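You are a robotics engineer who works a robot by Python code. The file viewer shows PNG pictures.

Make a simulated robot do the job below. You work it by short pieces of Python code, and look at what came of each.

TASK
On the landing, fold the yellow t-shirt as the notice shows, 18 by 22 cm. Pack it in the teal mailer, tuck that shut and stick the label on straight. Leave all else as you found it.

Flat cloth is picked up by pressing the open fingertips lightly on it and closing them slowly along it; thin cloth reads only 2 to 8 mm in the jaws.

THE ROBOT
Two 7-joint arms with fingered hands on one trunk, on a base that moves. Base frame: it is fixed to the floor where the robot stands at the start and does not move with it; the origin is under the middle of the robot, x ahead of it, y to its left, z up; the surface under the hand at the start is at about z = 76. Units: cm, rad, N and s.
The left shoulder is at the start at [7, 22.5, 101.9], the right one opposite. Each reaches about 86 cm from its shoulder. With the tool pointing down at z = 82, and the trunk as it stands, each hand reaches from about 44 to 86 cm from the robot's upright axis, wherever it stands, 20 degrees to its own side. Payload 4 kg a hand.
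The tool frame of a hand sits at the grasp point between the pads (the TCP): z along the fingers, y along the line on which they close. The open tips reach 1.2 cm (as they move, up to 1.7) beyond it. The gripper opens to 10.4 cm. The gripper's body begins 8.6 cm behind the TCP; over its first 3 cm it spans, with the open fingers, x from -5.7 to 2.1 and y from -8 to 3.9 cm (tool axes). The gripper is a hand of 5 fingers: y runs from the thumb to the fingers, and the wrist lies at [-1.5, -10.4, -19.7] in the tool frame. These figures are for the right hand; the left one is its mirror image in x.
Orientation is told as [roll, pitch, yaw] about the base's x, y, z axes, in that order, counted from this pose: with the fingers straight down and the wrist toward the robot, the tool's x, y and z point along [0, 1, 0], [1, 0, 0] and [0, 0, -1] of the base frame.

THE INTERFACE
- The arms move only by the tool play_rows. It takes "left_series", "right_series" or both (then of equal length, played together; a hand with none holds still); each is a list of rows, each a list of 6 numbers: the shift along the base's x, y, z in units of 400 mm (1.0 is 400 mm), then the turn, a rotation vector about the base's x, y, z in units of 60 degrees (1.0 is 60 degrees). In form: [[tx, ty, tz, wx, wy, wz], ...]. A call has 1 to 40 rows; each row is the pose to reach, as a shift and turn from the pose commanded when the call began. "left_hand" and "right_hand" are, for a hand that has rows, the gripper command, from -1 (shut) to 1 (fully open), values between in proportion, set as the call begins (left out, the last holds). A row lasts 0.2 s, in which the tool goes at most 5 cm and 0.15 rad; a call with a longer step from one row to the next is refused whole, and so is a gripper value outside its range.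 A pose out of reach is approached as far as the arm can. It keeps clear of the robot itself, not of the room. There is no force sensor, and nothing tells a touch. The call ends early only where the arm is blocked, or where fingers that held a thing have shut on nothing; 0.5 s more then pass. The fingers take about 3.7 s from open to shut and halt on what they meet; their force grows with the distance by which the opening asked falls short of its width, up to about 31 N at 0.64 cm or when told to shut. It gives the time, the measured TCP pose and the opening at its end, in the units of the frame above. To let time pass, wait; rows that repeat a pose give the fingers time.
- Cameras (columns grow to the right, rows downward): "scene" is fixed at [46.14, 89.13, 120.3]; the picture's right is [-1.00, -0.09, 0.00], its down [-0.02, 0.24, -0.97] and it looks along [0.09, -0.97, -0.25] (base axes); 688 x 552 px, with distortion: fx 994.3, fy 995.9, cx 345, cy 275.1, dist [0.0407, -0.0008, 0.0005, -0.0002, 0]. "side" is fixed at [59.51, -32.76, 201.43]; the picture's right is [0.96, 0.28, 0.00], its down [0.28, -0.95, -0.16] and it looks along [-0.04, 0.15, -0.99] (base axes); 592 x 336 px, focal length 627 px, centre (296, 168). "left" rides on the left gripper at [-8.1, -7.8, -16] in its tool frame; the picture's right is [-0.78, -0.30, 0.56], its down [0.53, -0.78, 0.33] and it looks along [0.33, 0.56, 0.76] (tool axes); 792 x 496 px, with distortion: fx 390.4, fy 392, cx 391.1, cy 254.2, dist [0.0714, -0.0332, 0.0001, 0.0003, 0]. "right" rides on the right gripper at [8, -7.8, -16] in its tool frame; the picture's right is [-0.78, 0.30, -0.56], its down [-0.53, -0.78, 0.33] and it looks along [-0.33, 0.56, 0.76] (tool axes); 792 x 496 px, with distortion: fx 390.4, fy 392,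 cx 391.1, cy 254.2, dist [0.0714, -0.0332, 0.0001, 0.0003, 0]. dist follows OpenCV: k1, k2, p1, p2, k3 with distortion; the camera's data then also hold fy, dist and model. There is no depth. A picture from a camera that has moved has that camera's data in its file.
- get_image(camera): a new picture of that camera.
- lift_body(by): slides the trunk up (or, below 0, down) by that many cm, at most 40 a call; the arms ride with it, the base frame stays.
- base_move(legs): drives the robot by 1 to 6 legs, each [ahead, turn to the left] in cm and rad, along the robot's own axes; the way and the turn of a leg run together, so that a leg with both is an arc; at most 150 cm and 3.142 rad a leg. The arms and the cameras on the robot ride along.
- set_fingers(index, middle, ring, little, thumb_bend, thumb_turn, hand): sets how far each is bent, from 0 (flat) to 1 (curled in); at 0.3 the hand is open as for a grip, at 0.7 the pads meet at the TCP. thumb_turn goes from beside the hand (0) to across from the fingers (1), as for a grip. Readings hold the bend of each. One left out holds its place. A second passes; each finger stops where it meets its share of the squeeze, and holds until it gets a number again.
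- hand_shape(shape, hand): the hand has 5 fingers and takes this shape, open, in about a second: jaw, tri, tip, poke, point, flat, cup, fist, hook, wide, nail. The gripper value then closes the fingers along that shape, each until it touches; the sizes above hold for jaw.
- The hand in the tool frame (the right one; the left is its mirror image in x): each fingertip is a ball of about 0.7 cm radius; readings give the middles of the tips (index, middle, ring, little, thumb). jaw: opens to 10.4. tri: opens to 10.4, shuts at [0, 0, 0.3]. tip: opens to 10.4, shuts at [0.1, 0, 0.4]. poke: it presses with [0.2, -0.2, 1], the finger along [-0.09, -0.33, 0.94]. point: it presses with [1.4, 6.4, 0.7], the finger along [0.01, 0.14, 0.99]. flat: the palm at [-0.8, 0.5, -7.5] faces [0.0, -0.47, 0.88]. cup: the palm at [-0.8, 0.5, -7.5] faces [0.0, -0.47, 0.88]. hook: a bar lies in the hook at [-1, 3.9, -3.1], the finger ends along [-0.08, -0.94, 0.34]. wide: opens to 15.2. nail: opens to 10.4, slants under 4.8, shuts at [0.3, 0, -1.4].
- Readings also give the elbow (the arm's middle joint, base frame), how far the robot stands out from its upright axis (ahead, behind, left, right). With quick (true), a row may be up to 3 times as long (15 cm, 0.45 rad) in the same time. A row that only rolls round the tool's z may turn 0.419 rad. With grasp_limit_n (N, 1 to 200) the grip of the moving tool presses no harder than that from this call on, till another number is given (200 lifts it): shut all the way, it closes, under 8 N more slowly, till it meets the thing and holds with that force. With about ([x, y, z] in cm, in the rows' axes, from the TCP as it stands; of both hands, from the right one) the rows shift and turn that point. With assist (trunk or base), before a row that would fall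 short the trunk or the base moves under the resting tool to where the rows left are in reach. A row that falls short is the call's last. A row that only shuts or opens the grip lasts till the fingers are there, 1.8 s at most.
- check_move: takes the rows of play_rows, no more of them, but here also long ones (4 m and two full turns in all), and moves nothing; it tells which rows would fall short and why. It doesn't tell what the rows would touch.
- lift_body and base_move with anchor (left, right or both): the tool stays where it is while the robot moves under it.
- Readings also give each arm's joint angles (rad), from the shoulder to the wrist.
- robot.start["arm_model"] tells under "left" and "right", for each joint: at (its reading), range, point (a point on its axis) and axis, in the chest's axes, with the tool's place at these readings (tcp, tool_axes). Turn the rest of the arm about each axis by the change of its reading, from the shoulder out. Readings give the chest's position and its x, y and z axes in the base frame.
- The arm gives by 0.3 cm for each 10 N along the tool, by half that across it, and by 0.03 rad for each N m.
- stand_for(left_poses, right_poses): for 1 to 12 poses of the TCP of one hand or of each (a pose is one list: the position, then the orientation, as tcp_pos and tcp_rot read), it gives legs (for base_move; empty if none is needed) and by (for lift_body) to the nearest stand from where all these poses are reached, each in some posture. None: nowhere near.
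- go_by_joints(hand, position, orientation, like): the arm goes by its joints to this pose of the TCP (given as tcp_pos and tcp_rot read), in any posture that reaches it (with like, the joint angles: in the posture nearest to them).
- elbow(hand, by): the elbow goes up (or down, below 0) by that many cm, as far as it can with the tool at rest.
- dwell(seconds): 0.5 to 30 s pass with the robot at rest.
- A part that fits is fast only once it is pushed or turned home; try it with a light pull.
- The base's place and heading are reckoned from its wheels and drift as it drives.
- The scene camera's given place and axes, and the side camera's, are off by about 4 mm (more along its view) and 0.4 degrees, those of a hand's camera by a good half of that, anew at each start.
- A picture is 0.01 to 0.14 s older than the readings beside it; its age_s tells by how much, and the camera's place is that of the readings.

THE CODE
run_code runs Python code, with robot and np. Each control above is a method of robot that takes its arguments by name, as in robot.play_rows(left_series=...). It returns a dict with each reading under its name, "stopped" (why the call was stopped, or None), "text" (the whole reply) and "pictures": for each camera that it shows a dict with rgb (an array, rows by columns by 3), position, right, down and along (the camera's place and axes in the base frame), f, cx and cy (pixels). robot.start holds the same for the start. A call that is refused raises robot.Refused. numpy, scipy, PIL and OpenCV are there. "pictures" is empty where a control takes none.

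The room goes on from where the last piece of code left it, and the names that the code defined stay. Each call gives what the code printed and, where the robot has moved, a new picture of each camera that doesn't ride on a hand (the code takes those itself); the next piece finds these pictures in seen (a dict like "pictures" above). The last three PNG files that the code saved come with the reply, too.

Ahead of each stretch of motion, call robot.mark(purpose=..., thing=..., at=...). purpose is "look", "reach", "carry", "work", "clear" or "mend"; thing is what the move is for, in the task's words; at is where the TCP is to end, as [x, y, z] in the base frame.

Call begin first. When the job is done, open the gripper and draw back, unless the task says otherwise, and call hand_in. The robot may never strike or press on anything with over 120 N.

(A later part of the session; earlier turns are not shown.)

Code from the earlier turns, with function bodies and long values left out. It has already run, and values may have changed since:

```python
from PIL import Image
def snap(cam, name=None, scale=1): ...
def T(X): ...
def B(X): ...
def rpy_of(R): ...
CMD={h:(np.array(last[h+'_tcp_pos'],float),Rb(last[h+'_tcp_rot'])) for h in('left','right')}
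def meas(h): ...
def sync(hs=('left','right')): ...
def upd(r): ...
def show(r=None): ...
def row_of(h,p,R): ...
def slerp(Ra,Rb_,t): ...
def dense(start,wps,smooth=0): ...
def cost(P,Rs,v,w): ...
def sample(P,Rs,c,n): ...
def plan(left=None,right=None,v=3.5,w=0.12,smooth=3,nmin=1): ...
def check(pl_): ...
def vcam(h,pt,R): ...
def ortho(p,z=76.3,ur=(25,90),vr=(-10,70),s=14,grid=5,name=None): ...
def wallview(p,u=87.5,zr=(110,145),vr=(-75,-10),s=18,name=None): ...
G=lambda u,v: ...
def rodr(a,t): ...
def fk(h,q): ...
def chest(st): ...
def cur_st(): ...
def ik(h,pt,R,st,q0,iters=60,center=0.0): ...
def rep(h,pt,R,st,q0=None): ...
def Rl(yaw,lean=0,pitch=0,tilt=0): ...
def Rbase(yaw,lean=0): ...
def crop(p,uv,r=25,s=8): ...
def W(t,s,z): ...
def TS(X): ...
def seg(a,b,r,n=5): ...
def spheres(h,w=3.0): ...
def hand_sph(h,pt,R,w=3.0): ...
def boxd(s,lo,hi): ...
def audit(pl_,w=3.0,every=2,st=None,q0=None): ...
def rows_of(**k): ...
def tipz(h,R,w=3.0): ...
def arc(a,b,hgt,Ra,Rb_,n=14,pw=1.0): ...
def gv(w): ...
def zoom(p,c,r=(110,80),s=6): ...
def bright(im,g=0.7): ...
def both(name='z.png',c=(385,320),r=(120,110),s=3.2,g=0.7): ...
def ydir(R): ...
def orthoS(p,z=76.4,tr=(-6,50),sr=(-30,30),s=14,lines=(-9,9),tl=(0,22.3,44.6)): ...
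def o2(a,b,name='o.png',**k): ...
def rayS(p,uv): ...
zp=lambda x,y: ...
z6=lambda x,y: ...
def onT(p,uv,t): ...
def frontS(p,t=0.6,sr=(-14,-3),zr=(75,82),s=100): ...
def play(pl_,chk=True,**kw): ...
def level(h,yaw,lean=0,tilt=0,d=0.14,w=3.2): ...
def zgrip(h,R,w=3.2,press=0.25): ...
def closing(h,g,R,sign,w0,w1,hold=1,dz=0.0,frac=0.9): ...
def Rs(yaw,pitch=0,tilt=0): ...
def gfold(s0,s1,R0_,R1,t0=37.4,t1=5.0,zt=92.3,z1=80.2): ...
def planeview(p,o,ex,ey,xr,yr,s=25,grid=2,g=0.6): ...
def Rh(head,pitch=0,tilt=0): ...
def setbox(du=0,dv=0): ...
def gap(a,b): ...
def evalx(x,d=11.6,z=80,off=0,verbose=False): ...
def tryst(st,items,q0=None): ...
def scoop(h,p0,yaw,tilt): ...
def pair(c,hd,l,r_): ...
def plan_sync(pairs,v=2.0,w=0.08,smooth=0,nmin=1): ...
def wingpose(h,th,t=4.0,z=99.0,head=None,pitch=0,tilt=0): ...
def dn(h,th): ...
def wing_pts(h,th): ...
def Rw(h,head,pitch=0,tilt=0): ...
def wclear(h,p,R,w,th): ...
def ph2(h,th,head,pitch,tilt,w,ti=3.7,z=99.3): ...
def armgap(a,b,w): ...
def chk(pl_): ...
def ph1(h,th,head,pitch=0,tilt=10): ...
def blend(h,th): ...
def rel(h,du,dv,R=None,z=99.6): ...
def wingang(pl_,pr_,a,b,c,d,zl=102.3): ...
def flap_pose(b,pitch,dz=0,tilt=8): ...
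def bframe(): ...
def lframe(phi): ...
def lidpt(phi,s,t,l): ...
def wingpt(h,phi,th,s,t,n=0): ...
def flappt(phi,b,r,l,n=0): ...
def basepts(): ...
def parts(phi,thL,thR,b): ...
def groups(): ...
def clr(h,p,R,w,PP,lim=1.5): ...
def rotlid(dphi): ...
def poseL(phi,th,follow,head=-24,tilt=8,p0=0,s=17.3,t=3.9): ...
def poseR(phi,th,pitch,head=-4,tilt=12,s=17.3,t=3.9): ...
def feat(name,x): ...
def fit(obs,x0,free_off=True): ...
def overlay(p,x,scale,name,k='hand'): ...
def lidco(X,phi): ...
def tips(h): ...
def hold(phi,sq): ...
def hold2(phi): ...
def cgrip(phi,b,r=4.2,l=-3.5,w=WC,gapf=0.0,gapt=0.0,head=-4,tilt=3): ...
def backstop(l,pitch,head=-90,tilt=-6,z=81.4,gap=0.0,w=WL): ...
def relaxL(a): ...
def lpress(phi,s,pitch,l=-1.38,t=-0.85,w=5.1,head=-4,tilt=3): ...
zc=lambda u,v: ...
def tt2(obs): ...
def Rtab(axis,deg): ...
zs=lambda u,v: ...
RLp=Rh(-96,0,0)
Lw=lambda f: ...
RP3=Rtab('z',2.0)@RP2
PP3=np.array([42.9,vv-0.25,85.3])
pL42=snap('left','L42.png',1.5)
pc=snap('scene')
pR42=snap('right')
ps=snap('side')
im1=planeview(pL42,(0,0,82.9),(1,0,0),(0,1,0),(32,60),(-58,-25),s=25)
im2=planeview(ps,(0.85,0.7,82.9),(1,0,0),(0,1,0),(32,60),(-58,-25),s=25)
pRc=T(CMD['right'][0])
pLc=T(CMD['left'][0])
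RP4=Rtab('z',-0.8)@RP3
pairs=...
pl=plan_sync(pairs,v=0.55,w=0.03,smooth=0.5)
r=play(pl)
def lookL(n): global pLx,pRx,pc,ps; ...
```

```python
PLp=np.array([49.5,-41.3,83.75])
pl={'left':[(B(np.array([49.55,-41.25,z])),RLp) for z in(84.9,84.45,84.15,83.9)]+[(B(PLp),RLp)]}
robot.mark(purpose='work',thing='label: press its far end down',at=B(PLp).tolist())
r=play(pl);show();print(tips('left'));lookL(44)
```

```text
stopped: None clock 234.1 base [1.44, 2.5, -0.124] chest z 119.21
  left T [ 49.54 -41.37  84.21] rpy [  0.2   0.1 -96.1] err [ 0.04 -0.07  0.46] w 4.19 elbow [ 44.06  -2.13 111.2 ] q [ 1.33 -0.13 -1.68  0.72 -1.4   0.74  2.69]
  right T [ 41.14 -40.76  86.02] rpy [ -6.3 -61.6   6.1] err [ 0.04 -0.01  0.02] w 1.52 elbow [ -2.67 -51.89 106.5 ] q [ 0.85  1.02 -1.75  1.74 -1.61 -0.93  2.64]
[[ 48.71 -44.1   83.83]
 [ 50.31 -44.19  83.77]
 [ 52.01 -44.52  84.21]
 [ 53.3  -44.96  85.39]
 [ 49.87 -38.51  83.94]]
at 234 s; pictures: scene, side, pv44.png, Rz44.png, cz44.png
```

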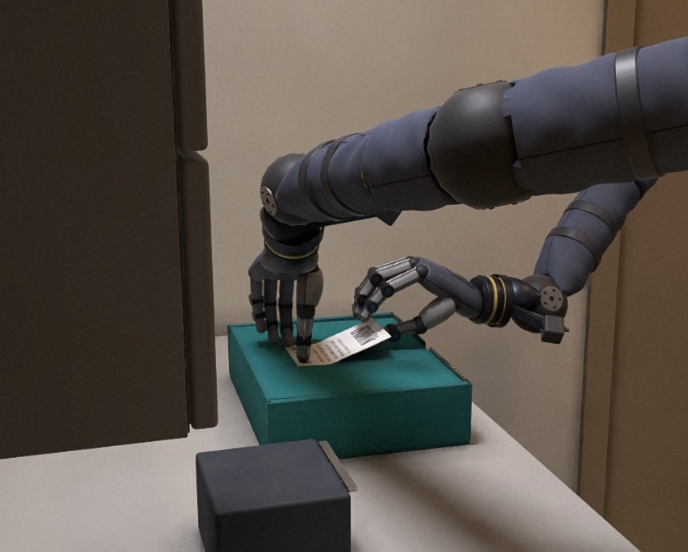

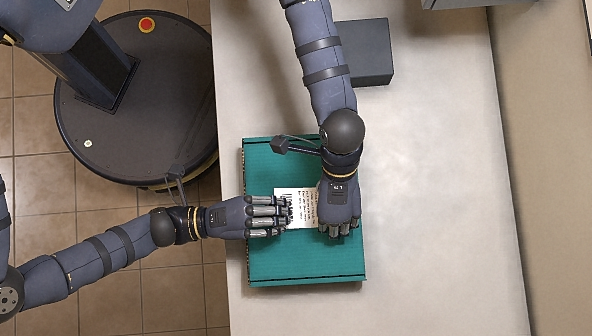

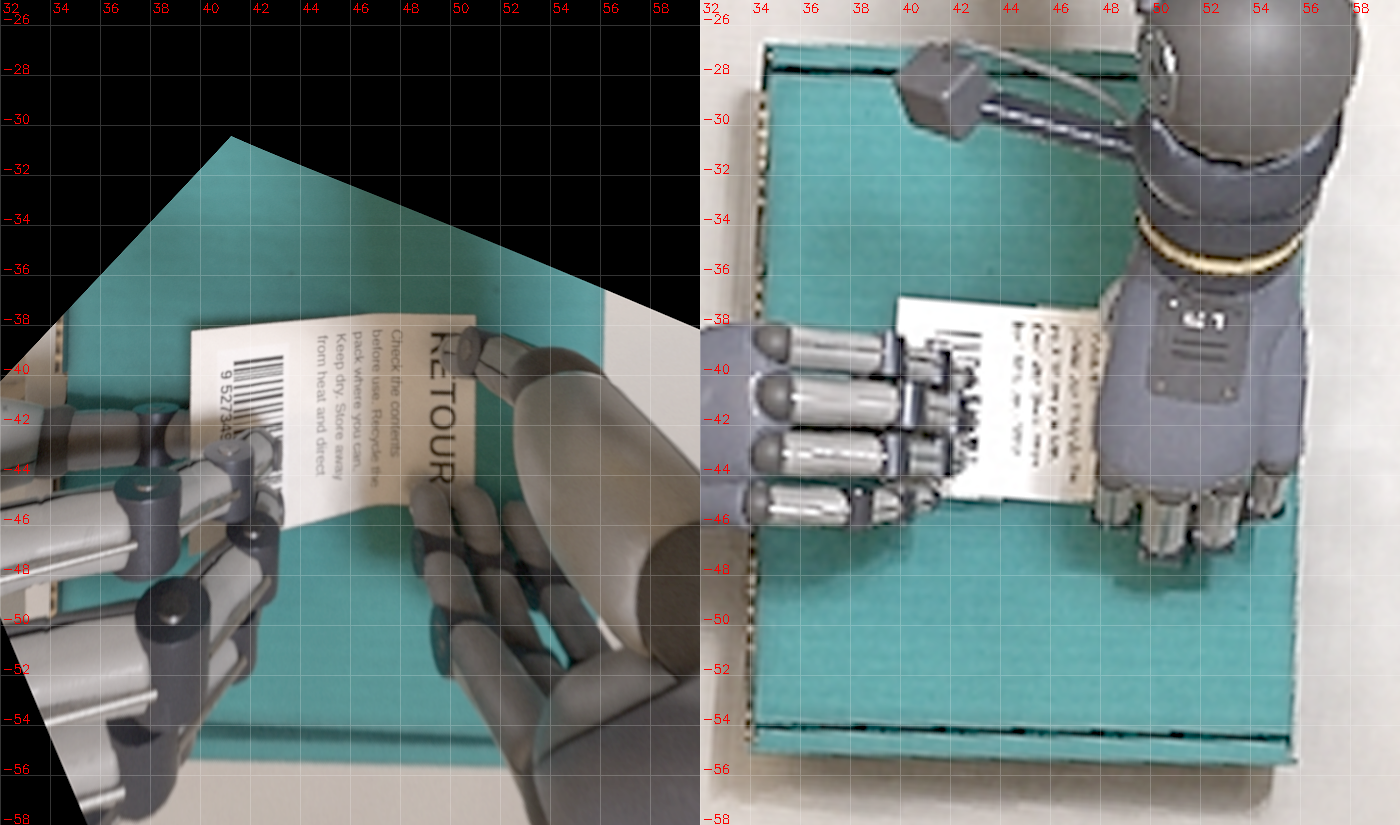

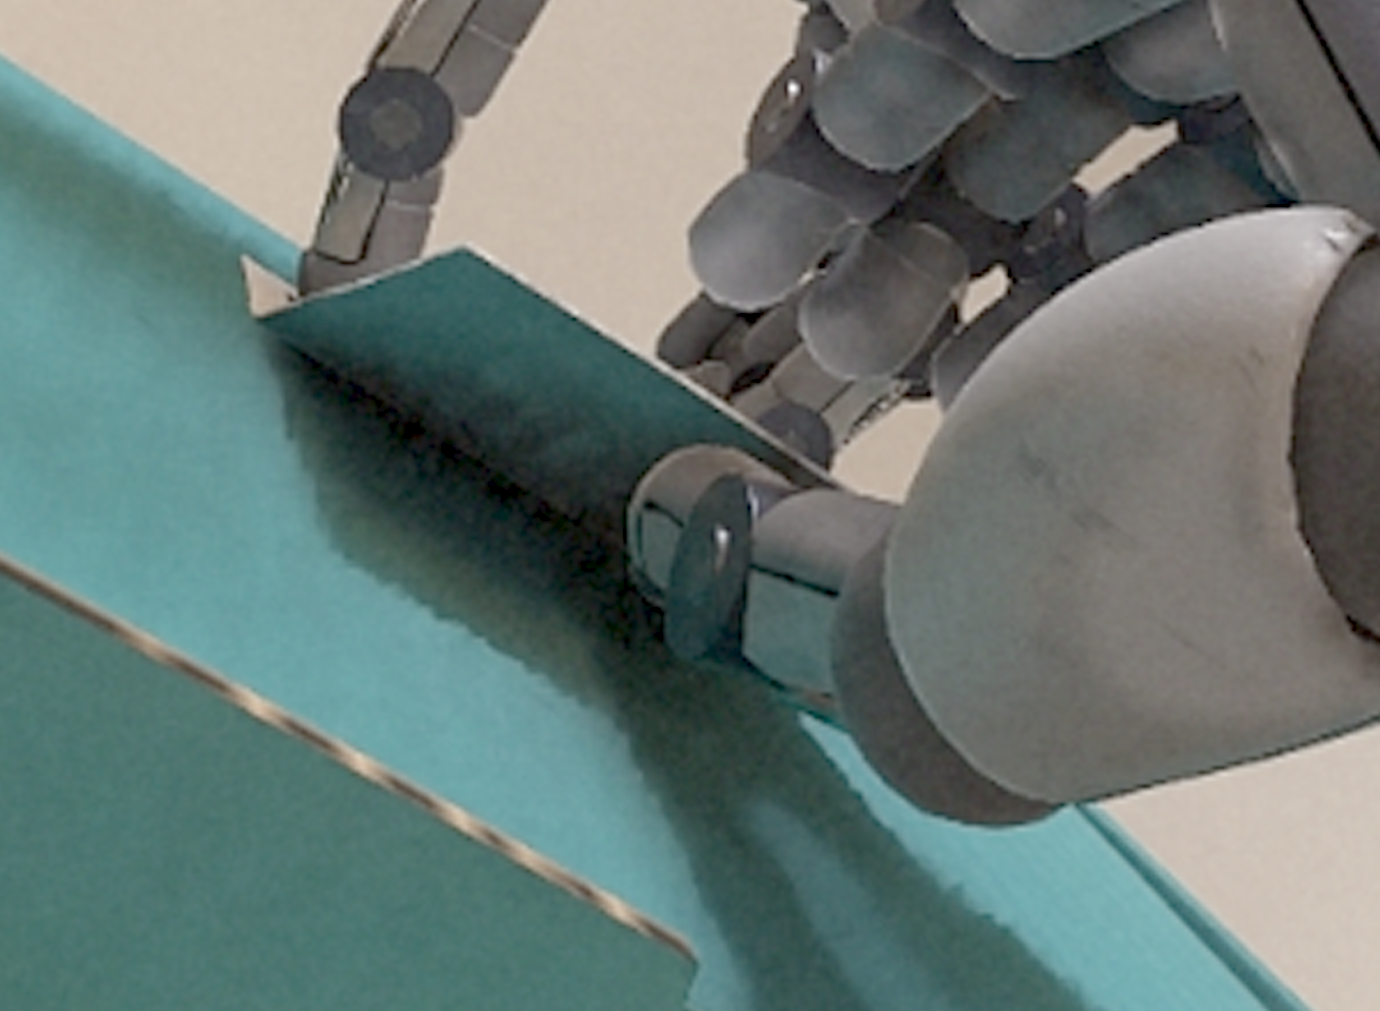

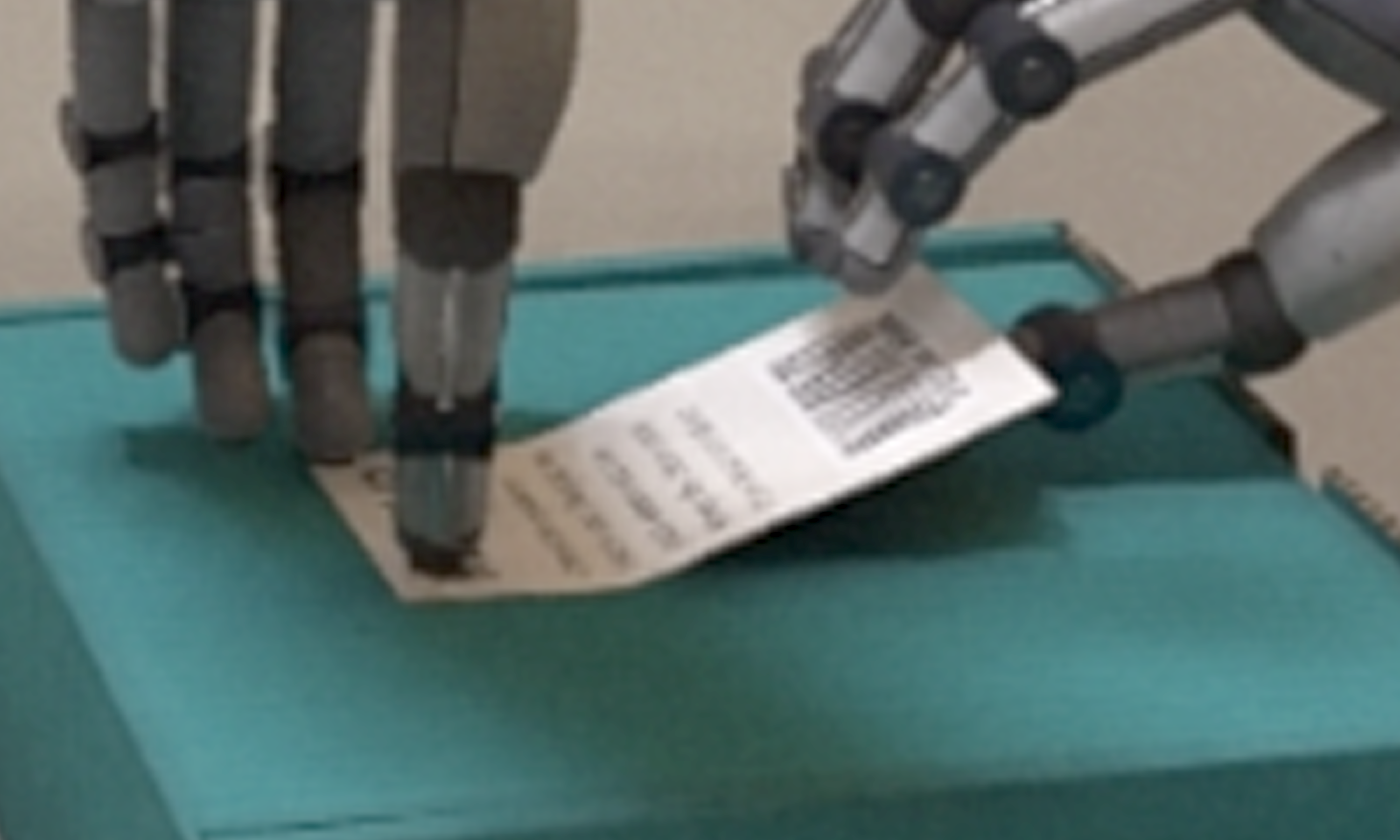

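```python
pRc=T(CMD['right'][0])
pl=plan(right=[(pRc+[-1.0,0,0],RP4)],v=0.34)
robot.mark(purpose='clear',thing='label: slide the thumb out',at=B(pRc+[-1,0,0]).tolist())
r=play(pl);show();lookL(45)
```

```text
stopped: None clock 235.4 base [1.43, 2.5, -0.124] chest z 119.2
  left T [ 49.55 -41.34  84.22] rpy [  0.3  -0.1 -96.1] err [ 0.05 -0.04  0.47] w 4.19 elbow [ 44.1   -2.04 111.2 ] q [ 1.33 -0.12 -1.68  0.73 -1.4   0.73  2.69]
  right T [ 40.1  -40.75  86.09] rpy [ -6.3 -61.6   6.1] err [0.   0.   0.09] w 1.67 elbow [ -3.47 -52.01 106.8 ] q [ 0.84  1.05 -1.76  1.76 -1.62 -0.94  2.64]
at 235 s; pictures: scene, side, pv45.png, Rz45.png, cz45.png
```

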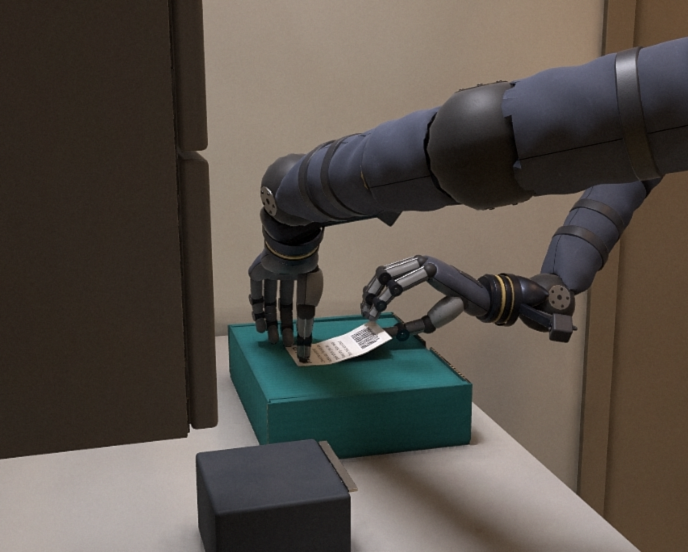

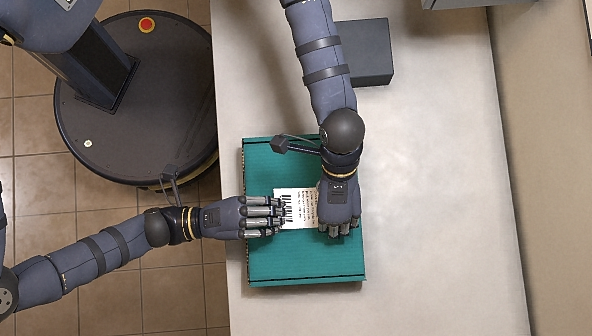

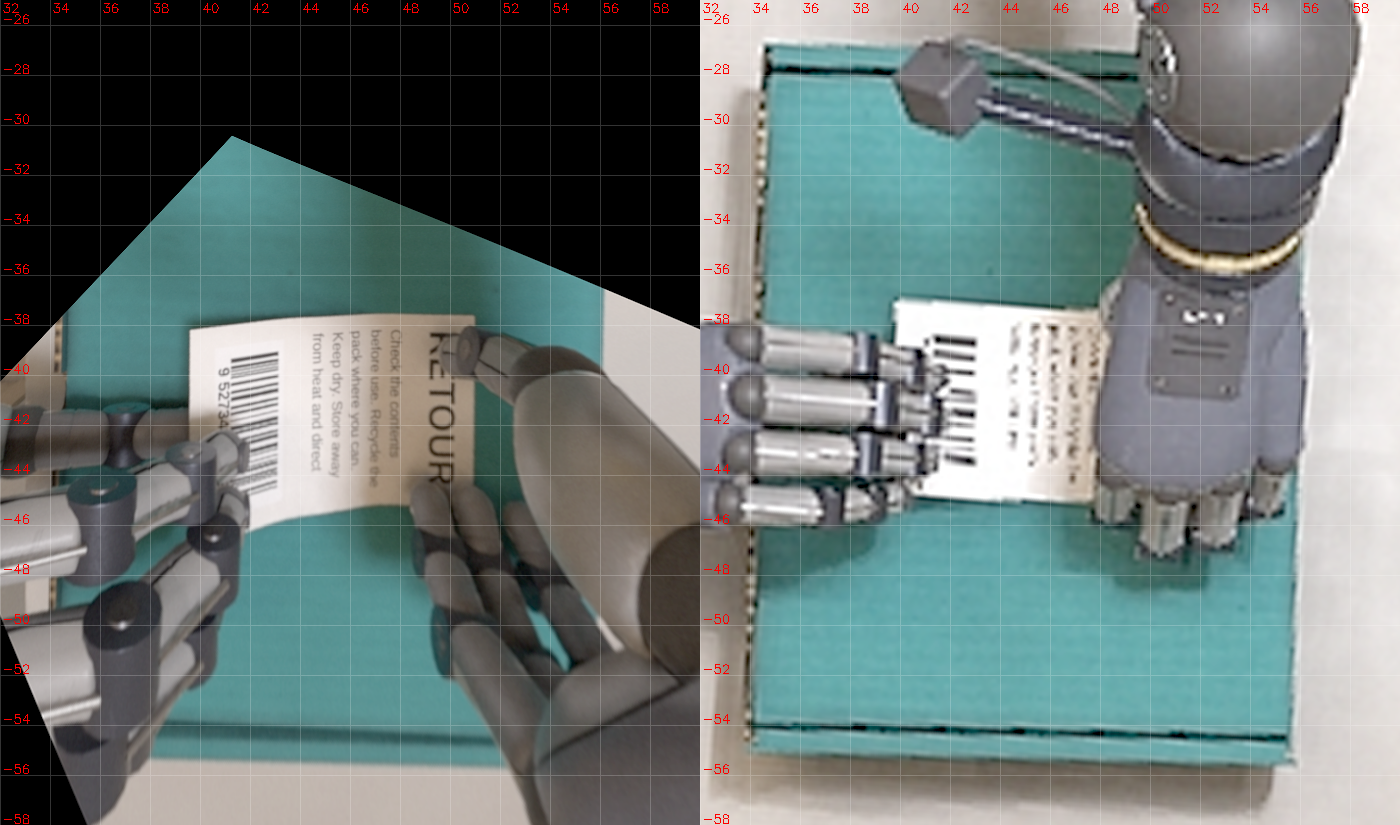

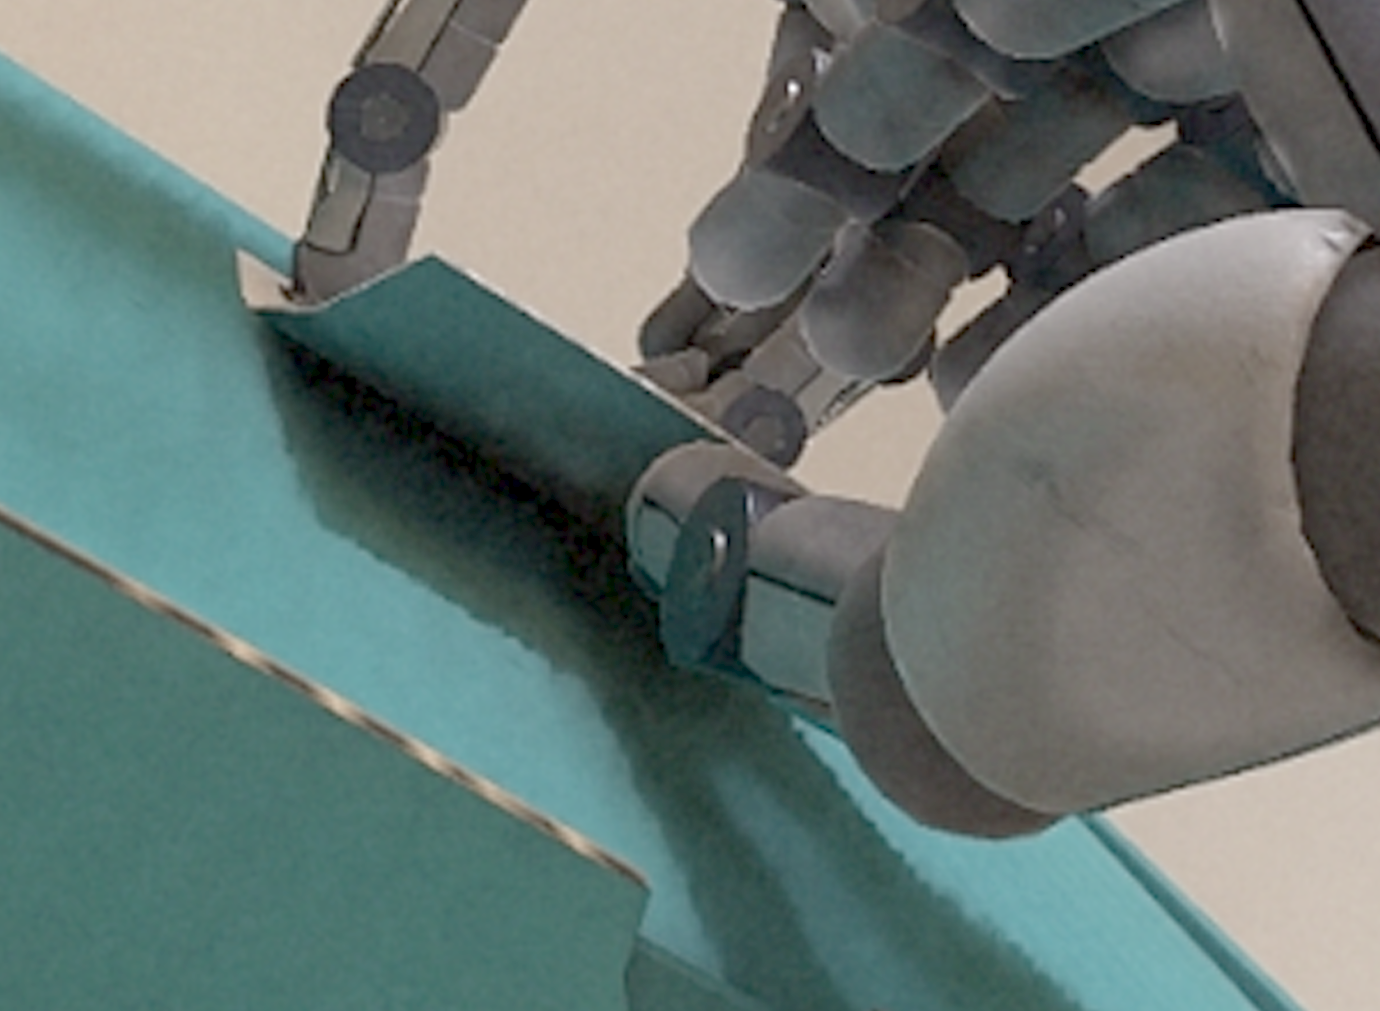

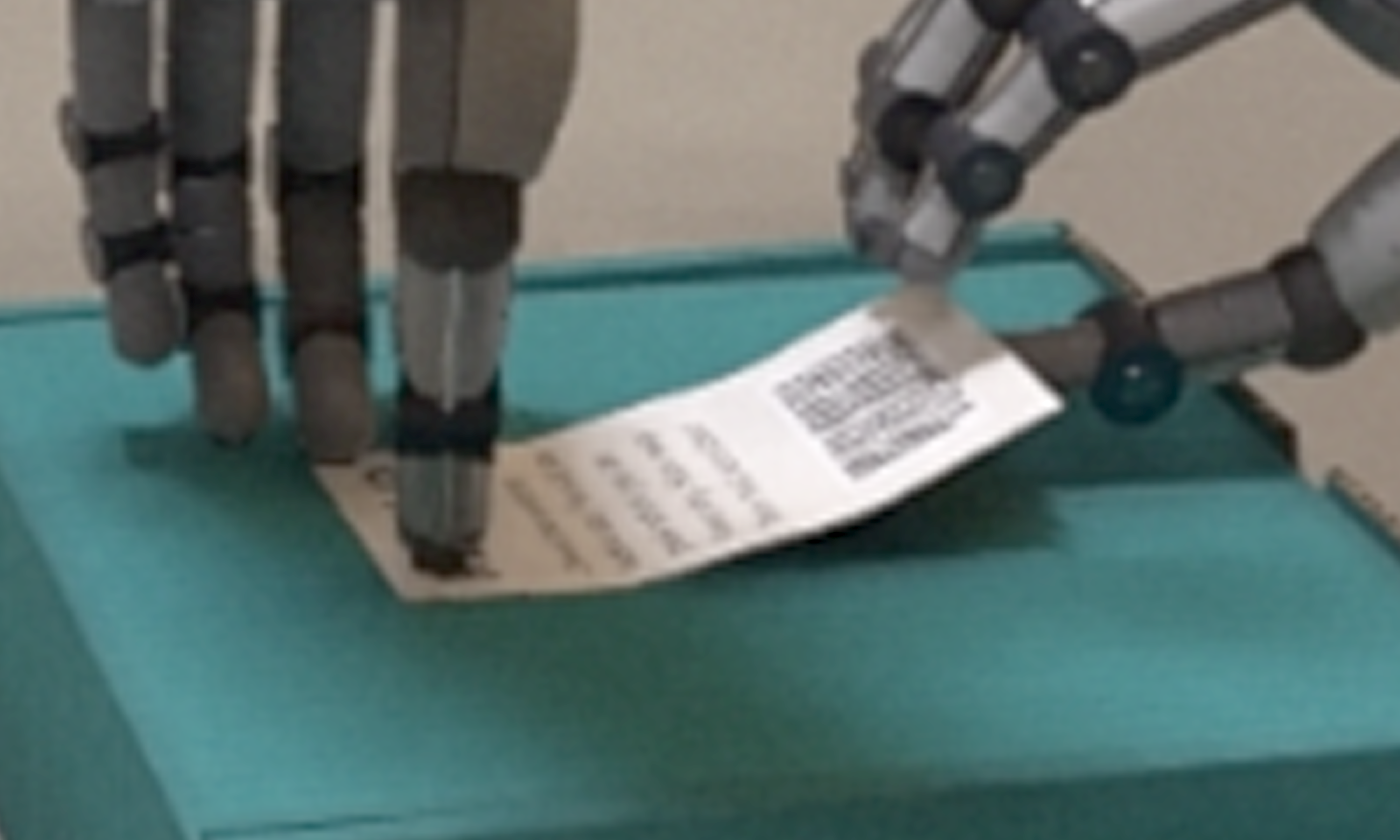

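```python
pRc=T(CMD['right'][0])
wr=[(pRc+[-1.4,0,0.05],RP4),(pRc+[-2.6,0,0.5],RP4),(pRc+[-4.5,0,2.2],slerp(RP4,Rh(0,50,0),0.5))]
pl=plan(right=wr,v=0.8,w=0.05,smooth=1)
robot.mark(purpose='clear',thing='label: slide the thumb out',at=B(wr[-1][0]).tolist())
r=play(pl);show();lookL(46)
```

```text
stopped: None clock 238.0 base [1.44, 2.5, -0.124] chest z 119.19
  left T [ 49.56 -41.37  84.15] rpy [  0.2   0.  -96.1] err [ 0.06 -0.07  0.4 ] w 4.12 elbow [ 44.1   -2.04 111.2 ] q [ 1.33 -0.13 -1.68  0.72 -1.4   0.73  2.68]
  right T [ 35.6  -40.76  88.27] rpy [ -2.6 -56.    2.3] err [-0.   -0.01  0.07] w 1.67 elbow [ -8.21 -52.65 110.4 ] q [ 0.84  1.23 -1.75  1.98 -1.54 -0.84  2.57]
at 238 s; pictures: scene, side, pv46.png, Rz46.png, cz46.png
```

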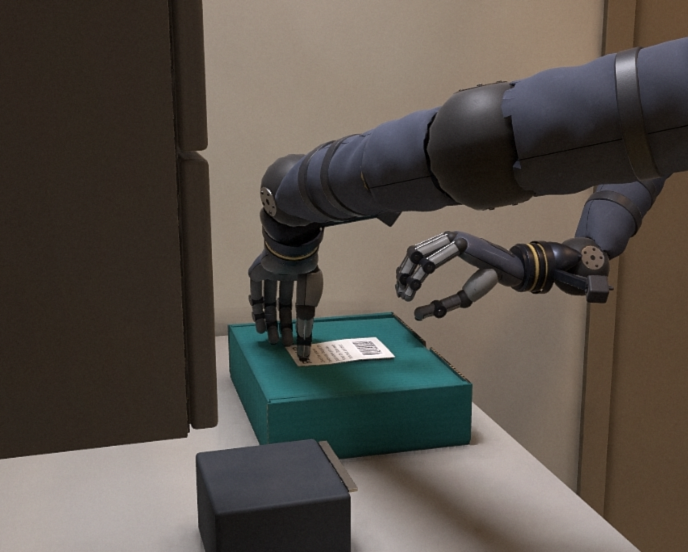

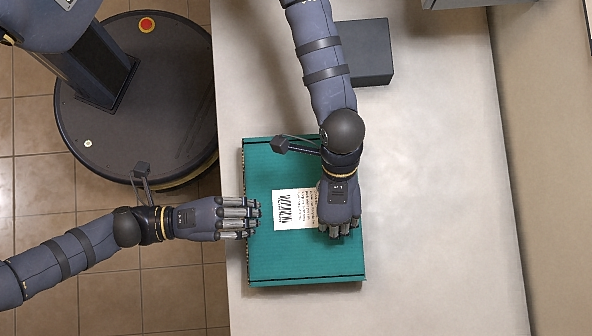

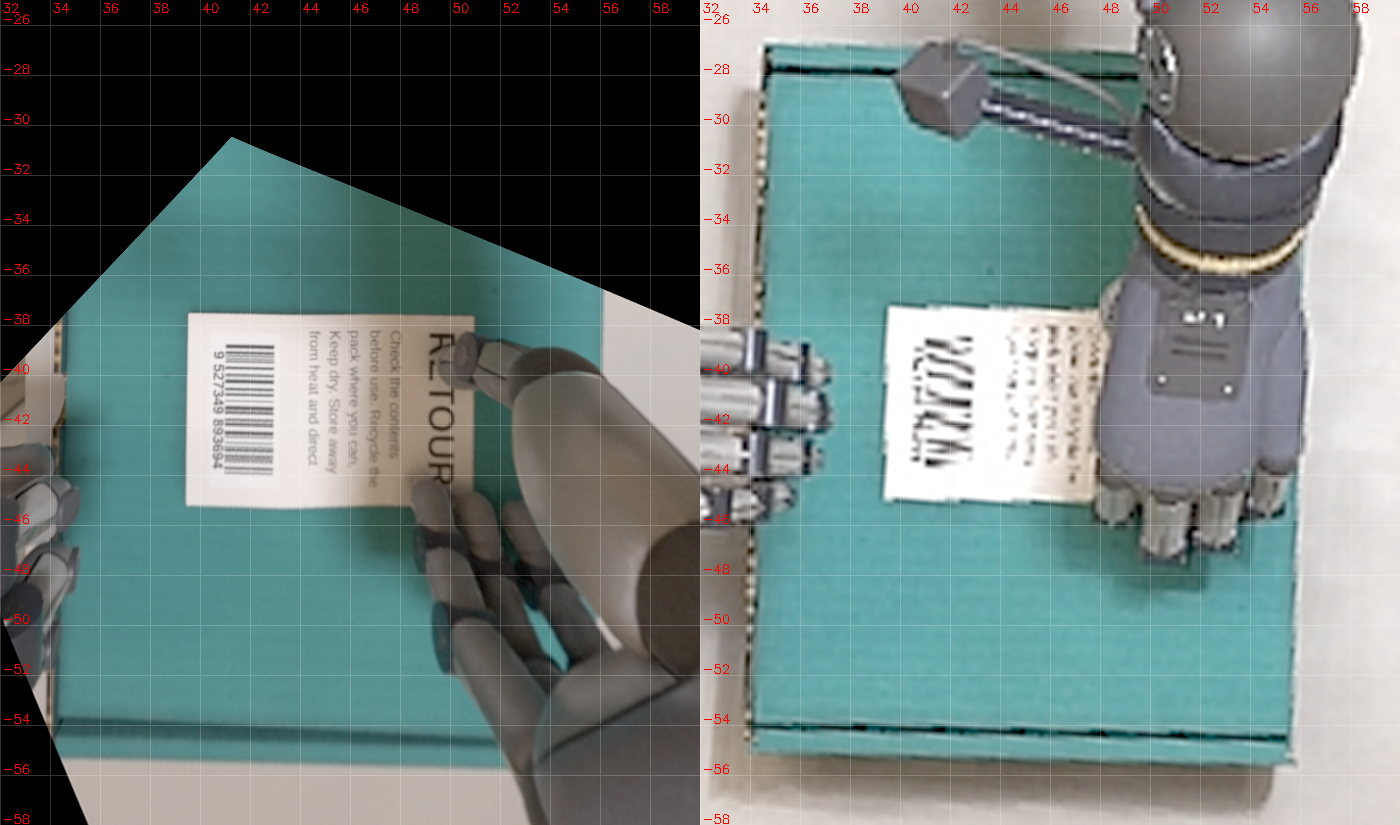

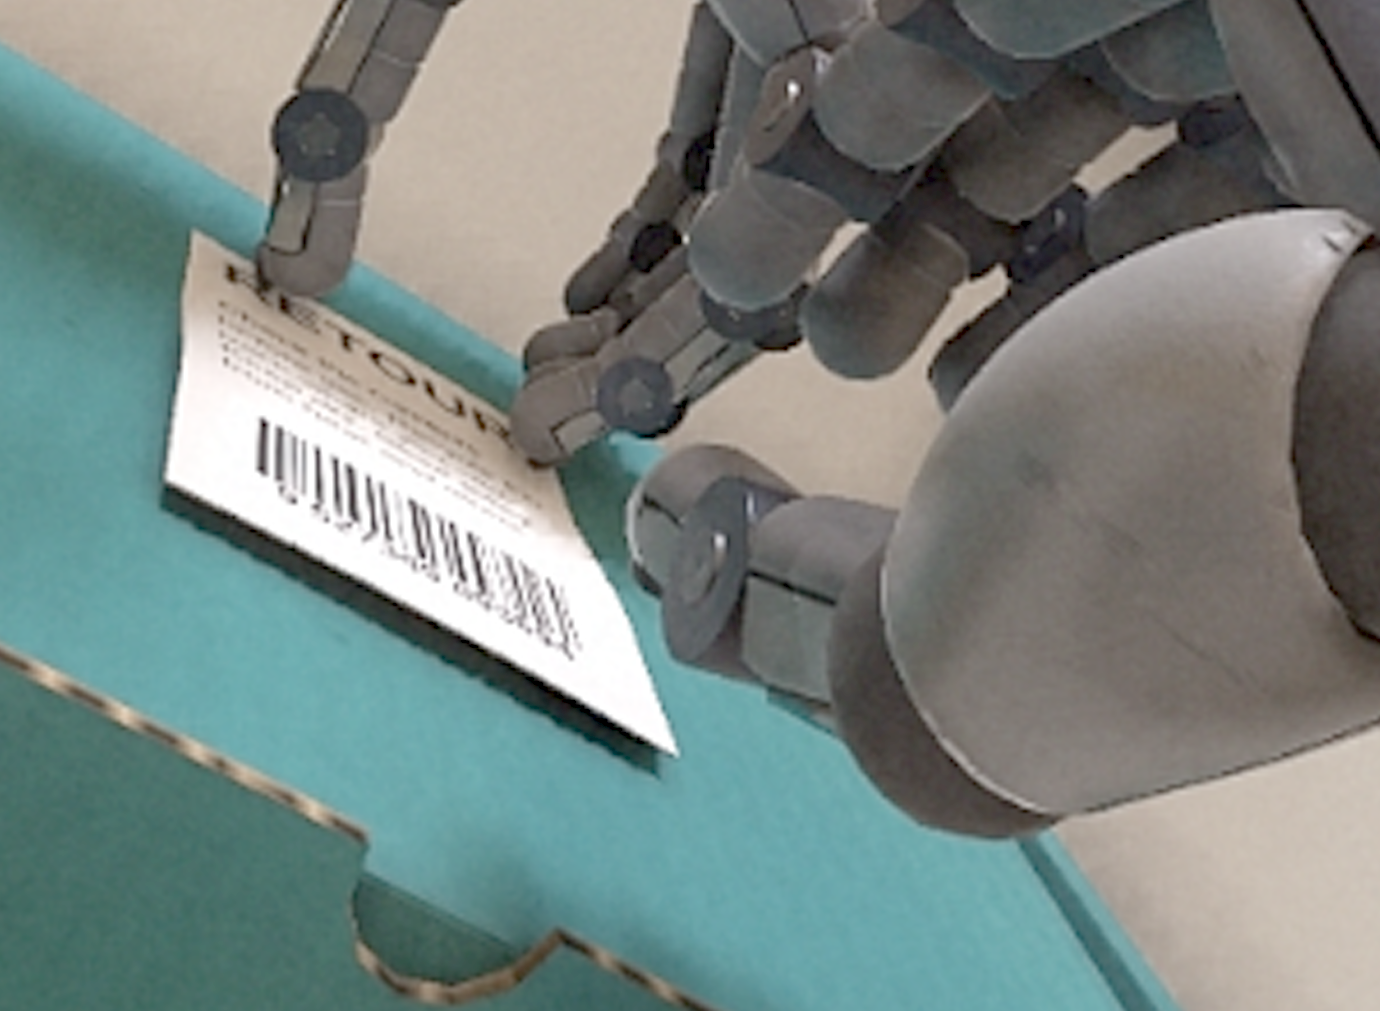

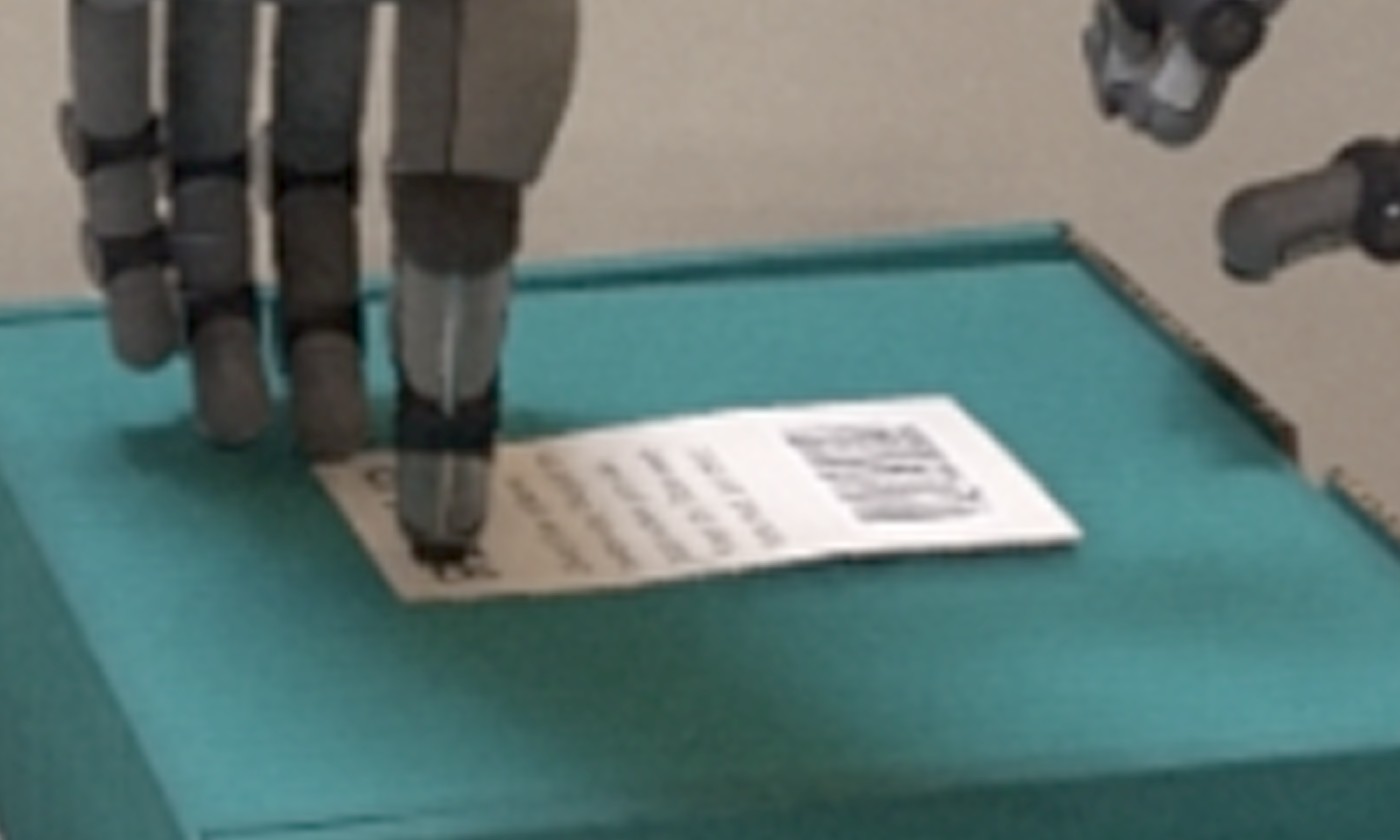

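```python
def dab(u,v,hd,zt,frm,lift=1.1,depth=0.52):
    R=Rh(hd,0,0);p0_,R0__=frm;P=np.array([u,v,zt]);top=max(p0_[2],zt)+lift+0.5
    rows=[(np.r_[p0_[:2],p0_[2]+0.9],R0__),(np.r_[p0_[:2]*0.8+P[:2]*0.2,top],slerp(R0__,R,0.25)),(np.r_[p0_[:2]*0.45+P[:2]*0.55,top+0.1],slerp(R0__,R,0.6)),(np.r_[p0_[:2]*0.1+P[:2]*0.9,zt+lift-0.1],slerp(R0__,R,0.9)),
          (P+[0,0,0.45],R),(P,R),(P-[0,0,depth*0.6],R),(P-[0,0,depth],R)]
    return rows
fr=(T(CMD['left'][0]),CMD['left'][1])
rowsL=dab(45.0,-41.2,-100,84.19,fr)
RE=Rh(0,44,0);PE=np.array([30.5,-44.5,93.0])
plR=plan(right=[(PE,RE)],v=5,w=0.15,nmin=len(rowsL))['right']
pl={'left':[(B(p),R) for p,R in rowsL],'right':plR};audit(pl,6,1)
robot.mark(purpose='work',thing='label: press its middle down',at=B(rowsL[-1][0]).tolist())
r=play(pl,right_hand=1);show();print(tips('left'));lookL(47)
```

```text
left {'err': 0.0, 'margin': 0.2, 'low': 82.55, 'letter': 16.94, 'disp': 19.19, 'wall': 24.82, 'box': -0.35, 'shelf': 6.5}
  right {'err': 0.0, 'margin': 0.34, 'low': 84.85, 'letter': 43.04, 'disp': 29.54, 'wall': 15.52, 'box': 3.28, 'shelf': 8.8}
  between arms 6.1, rows 8
STOPPED/SHORT stopped in row 2 (left hand): the held thing left the tool; the commanded pose is now the measured one []
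stopped: stopped in row 2 (left hand): the held thing left the tool; the commanded pose is now the measured one clock 238.8 base [1.44, 2.5, -0.124] chest z 119.19
  left T [ 49.18 -41.37  85.06] rpy [  0.1   0.  -96.5] err [0. 0. 0.] w 4.19 elbow [ 44.43  -1.74 111.7 ] q [ 1.35 -0.11 -1.68  0.76 -1.41  0.74  2.71]
  right T [ 34.73 -41.44  88.97] rpy [ -2.3 -54.    2. ] err [0. 0. 0.] w 9.02 elbow [ -9.42 -52.73 111.6 ] q [ 0.86  1.28 -1.75  2.02 -1.52 -0.79  2.57]
[[ 48.17 -44.21  84.71]
 [ 49.97 -44.22  84.68]
 [ 51.63 -44.54  85.06]
 [ 52.91 -44.98  86.24]
 [ 49.53 -38.43  84.79]]
at 239 s; pictures: scene, side, pv47.png, Rz47.png, cz47.png
```

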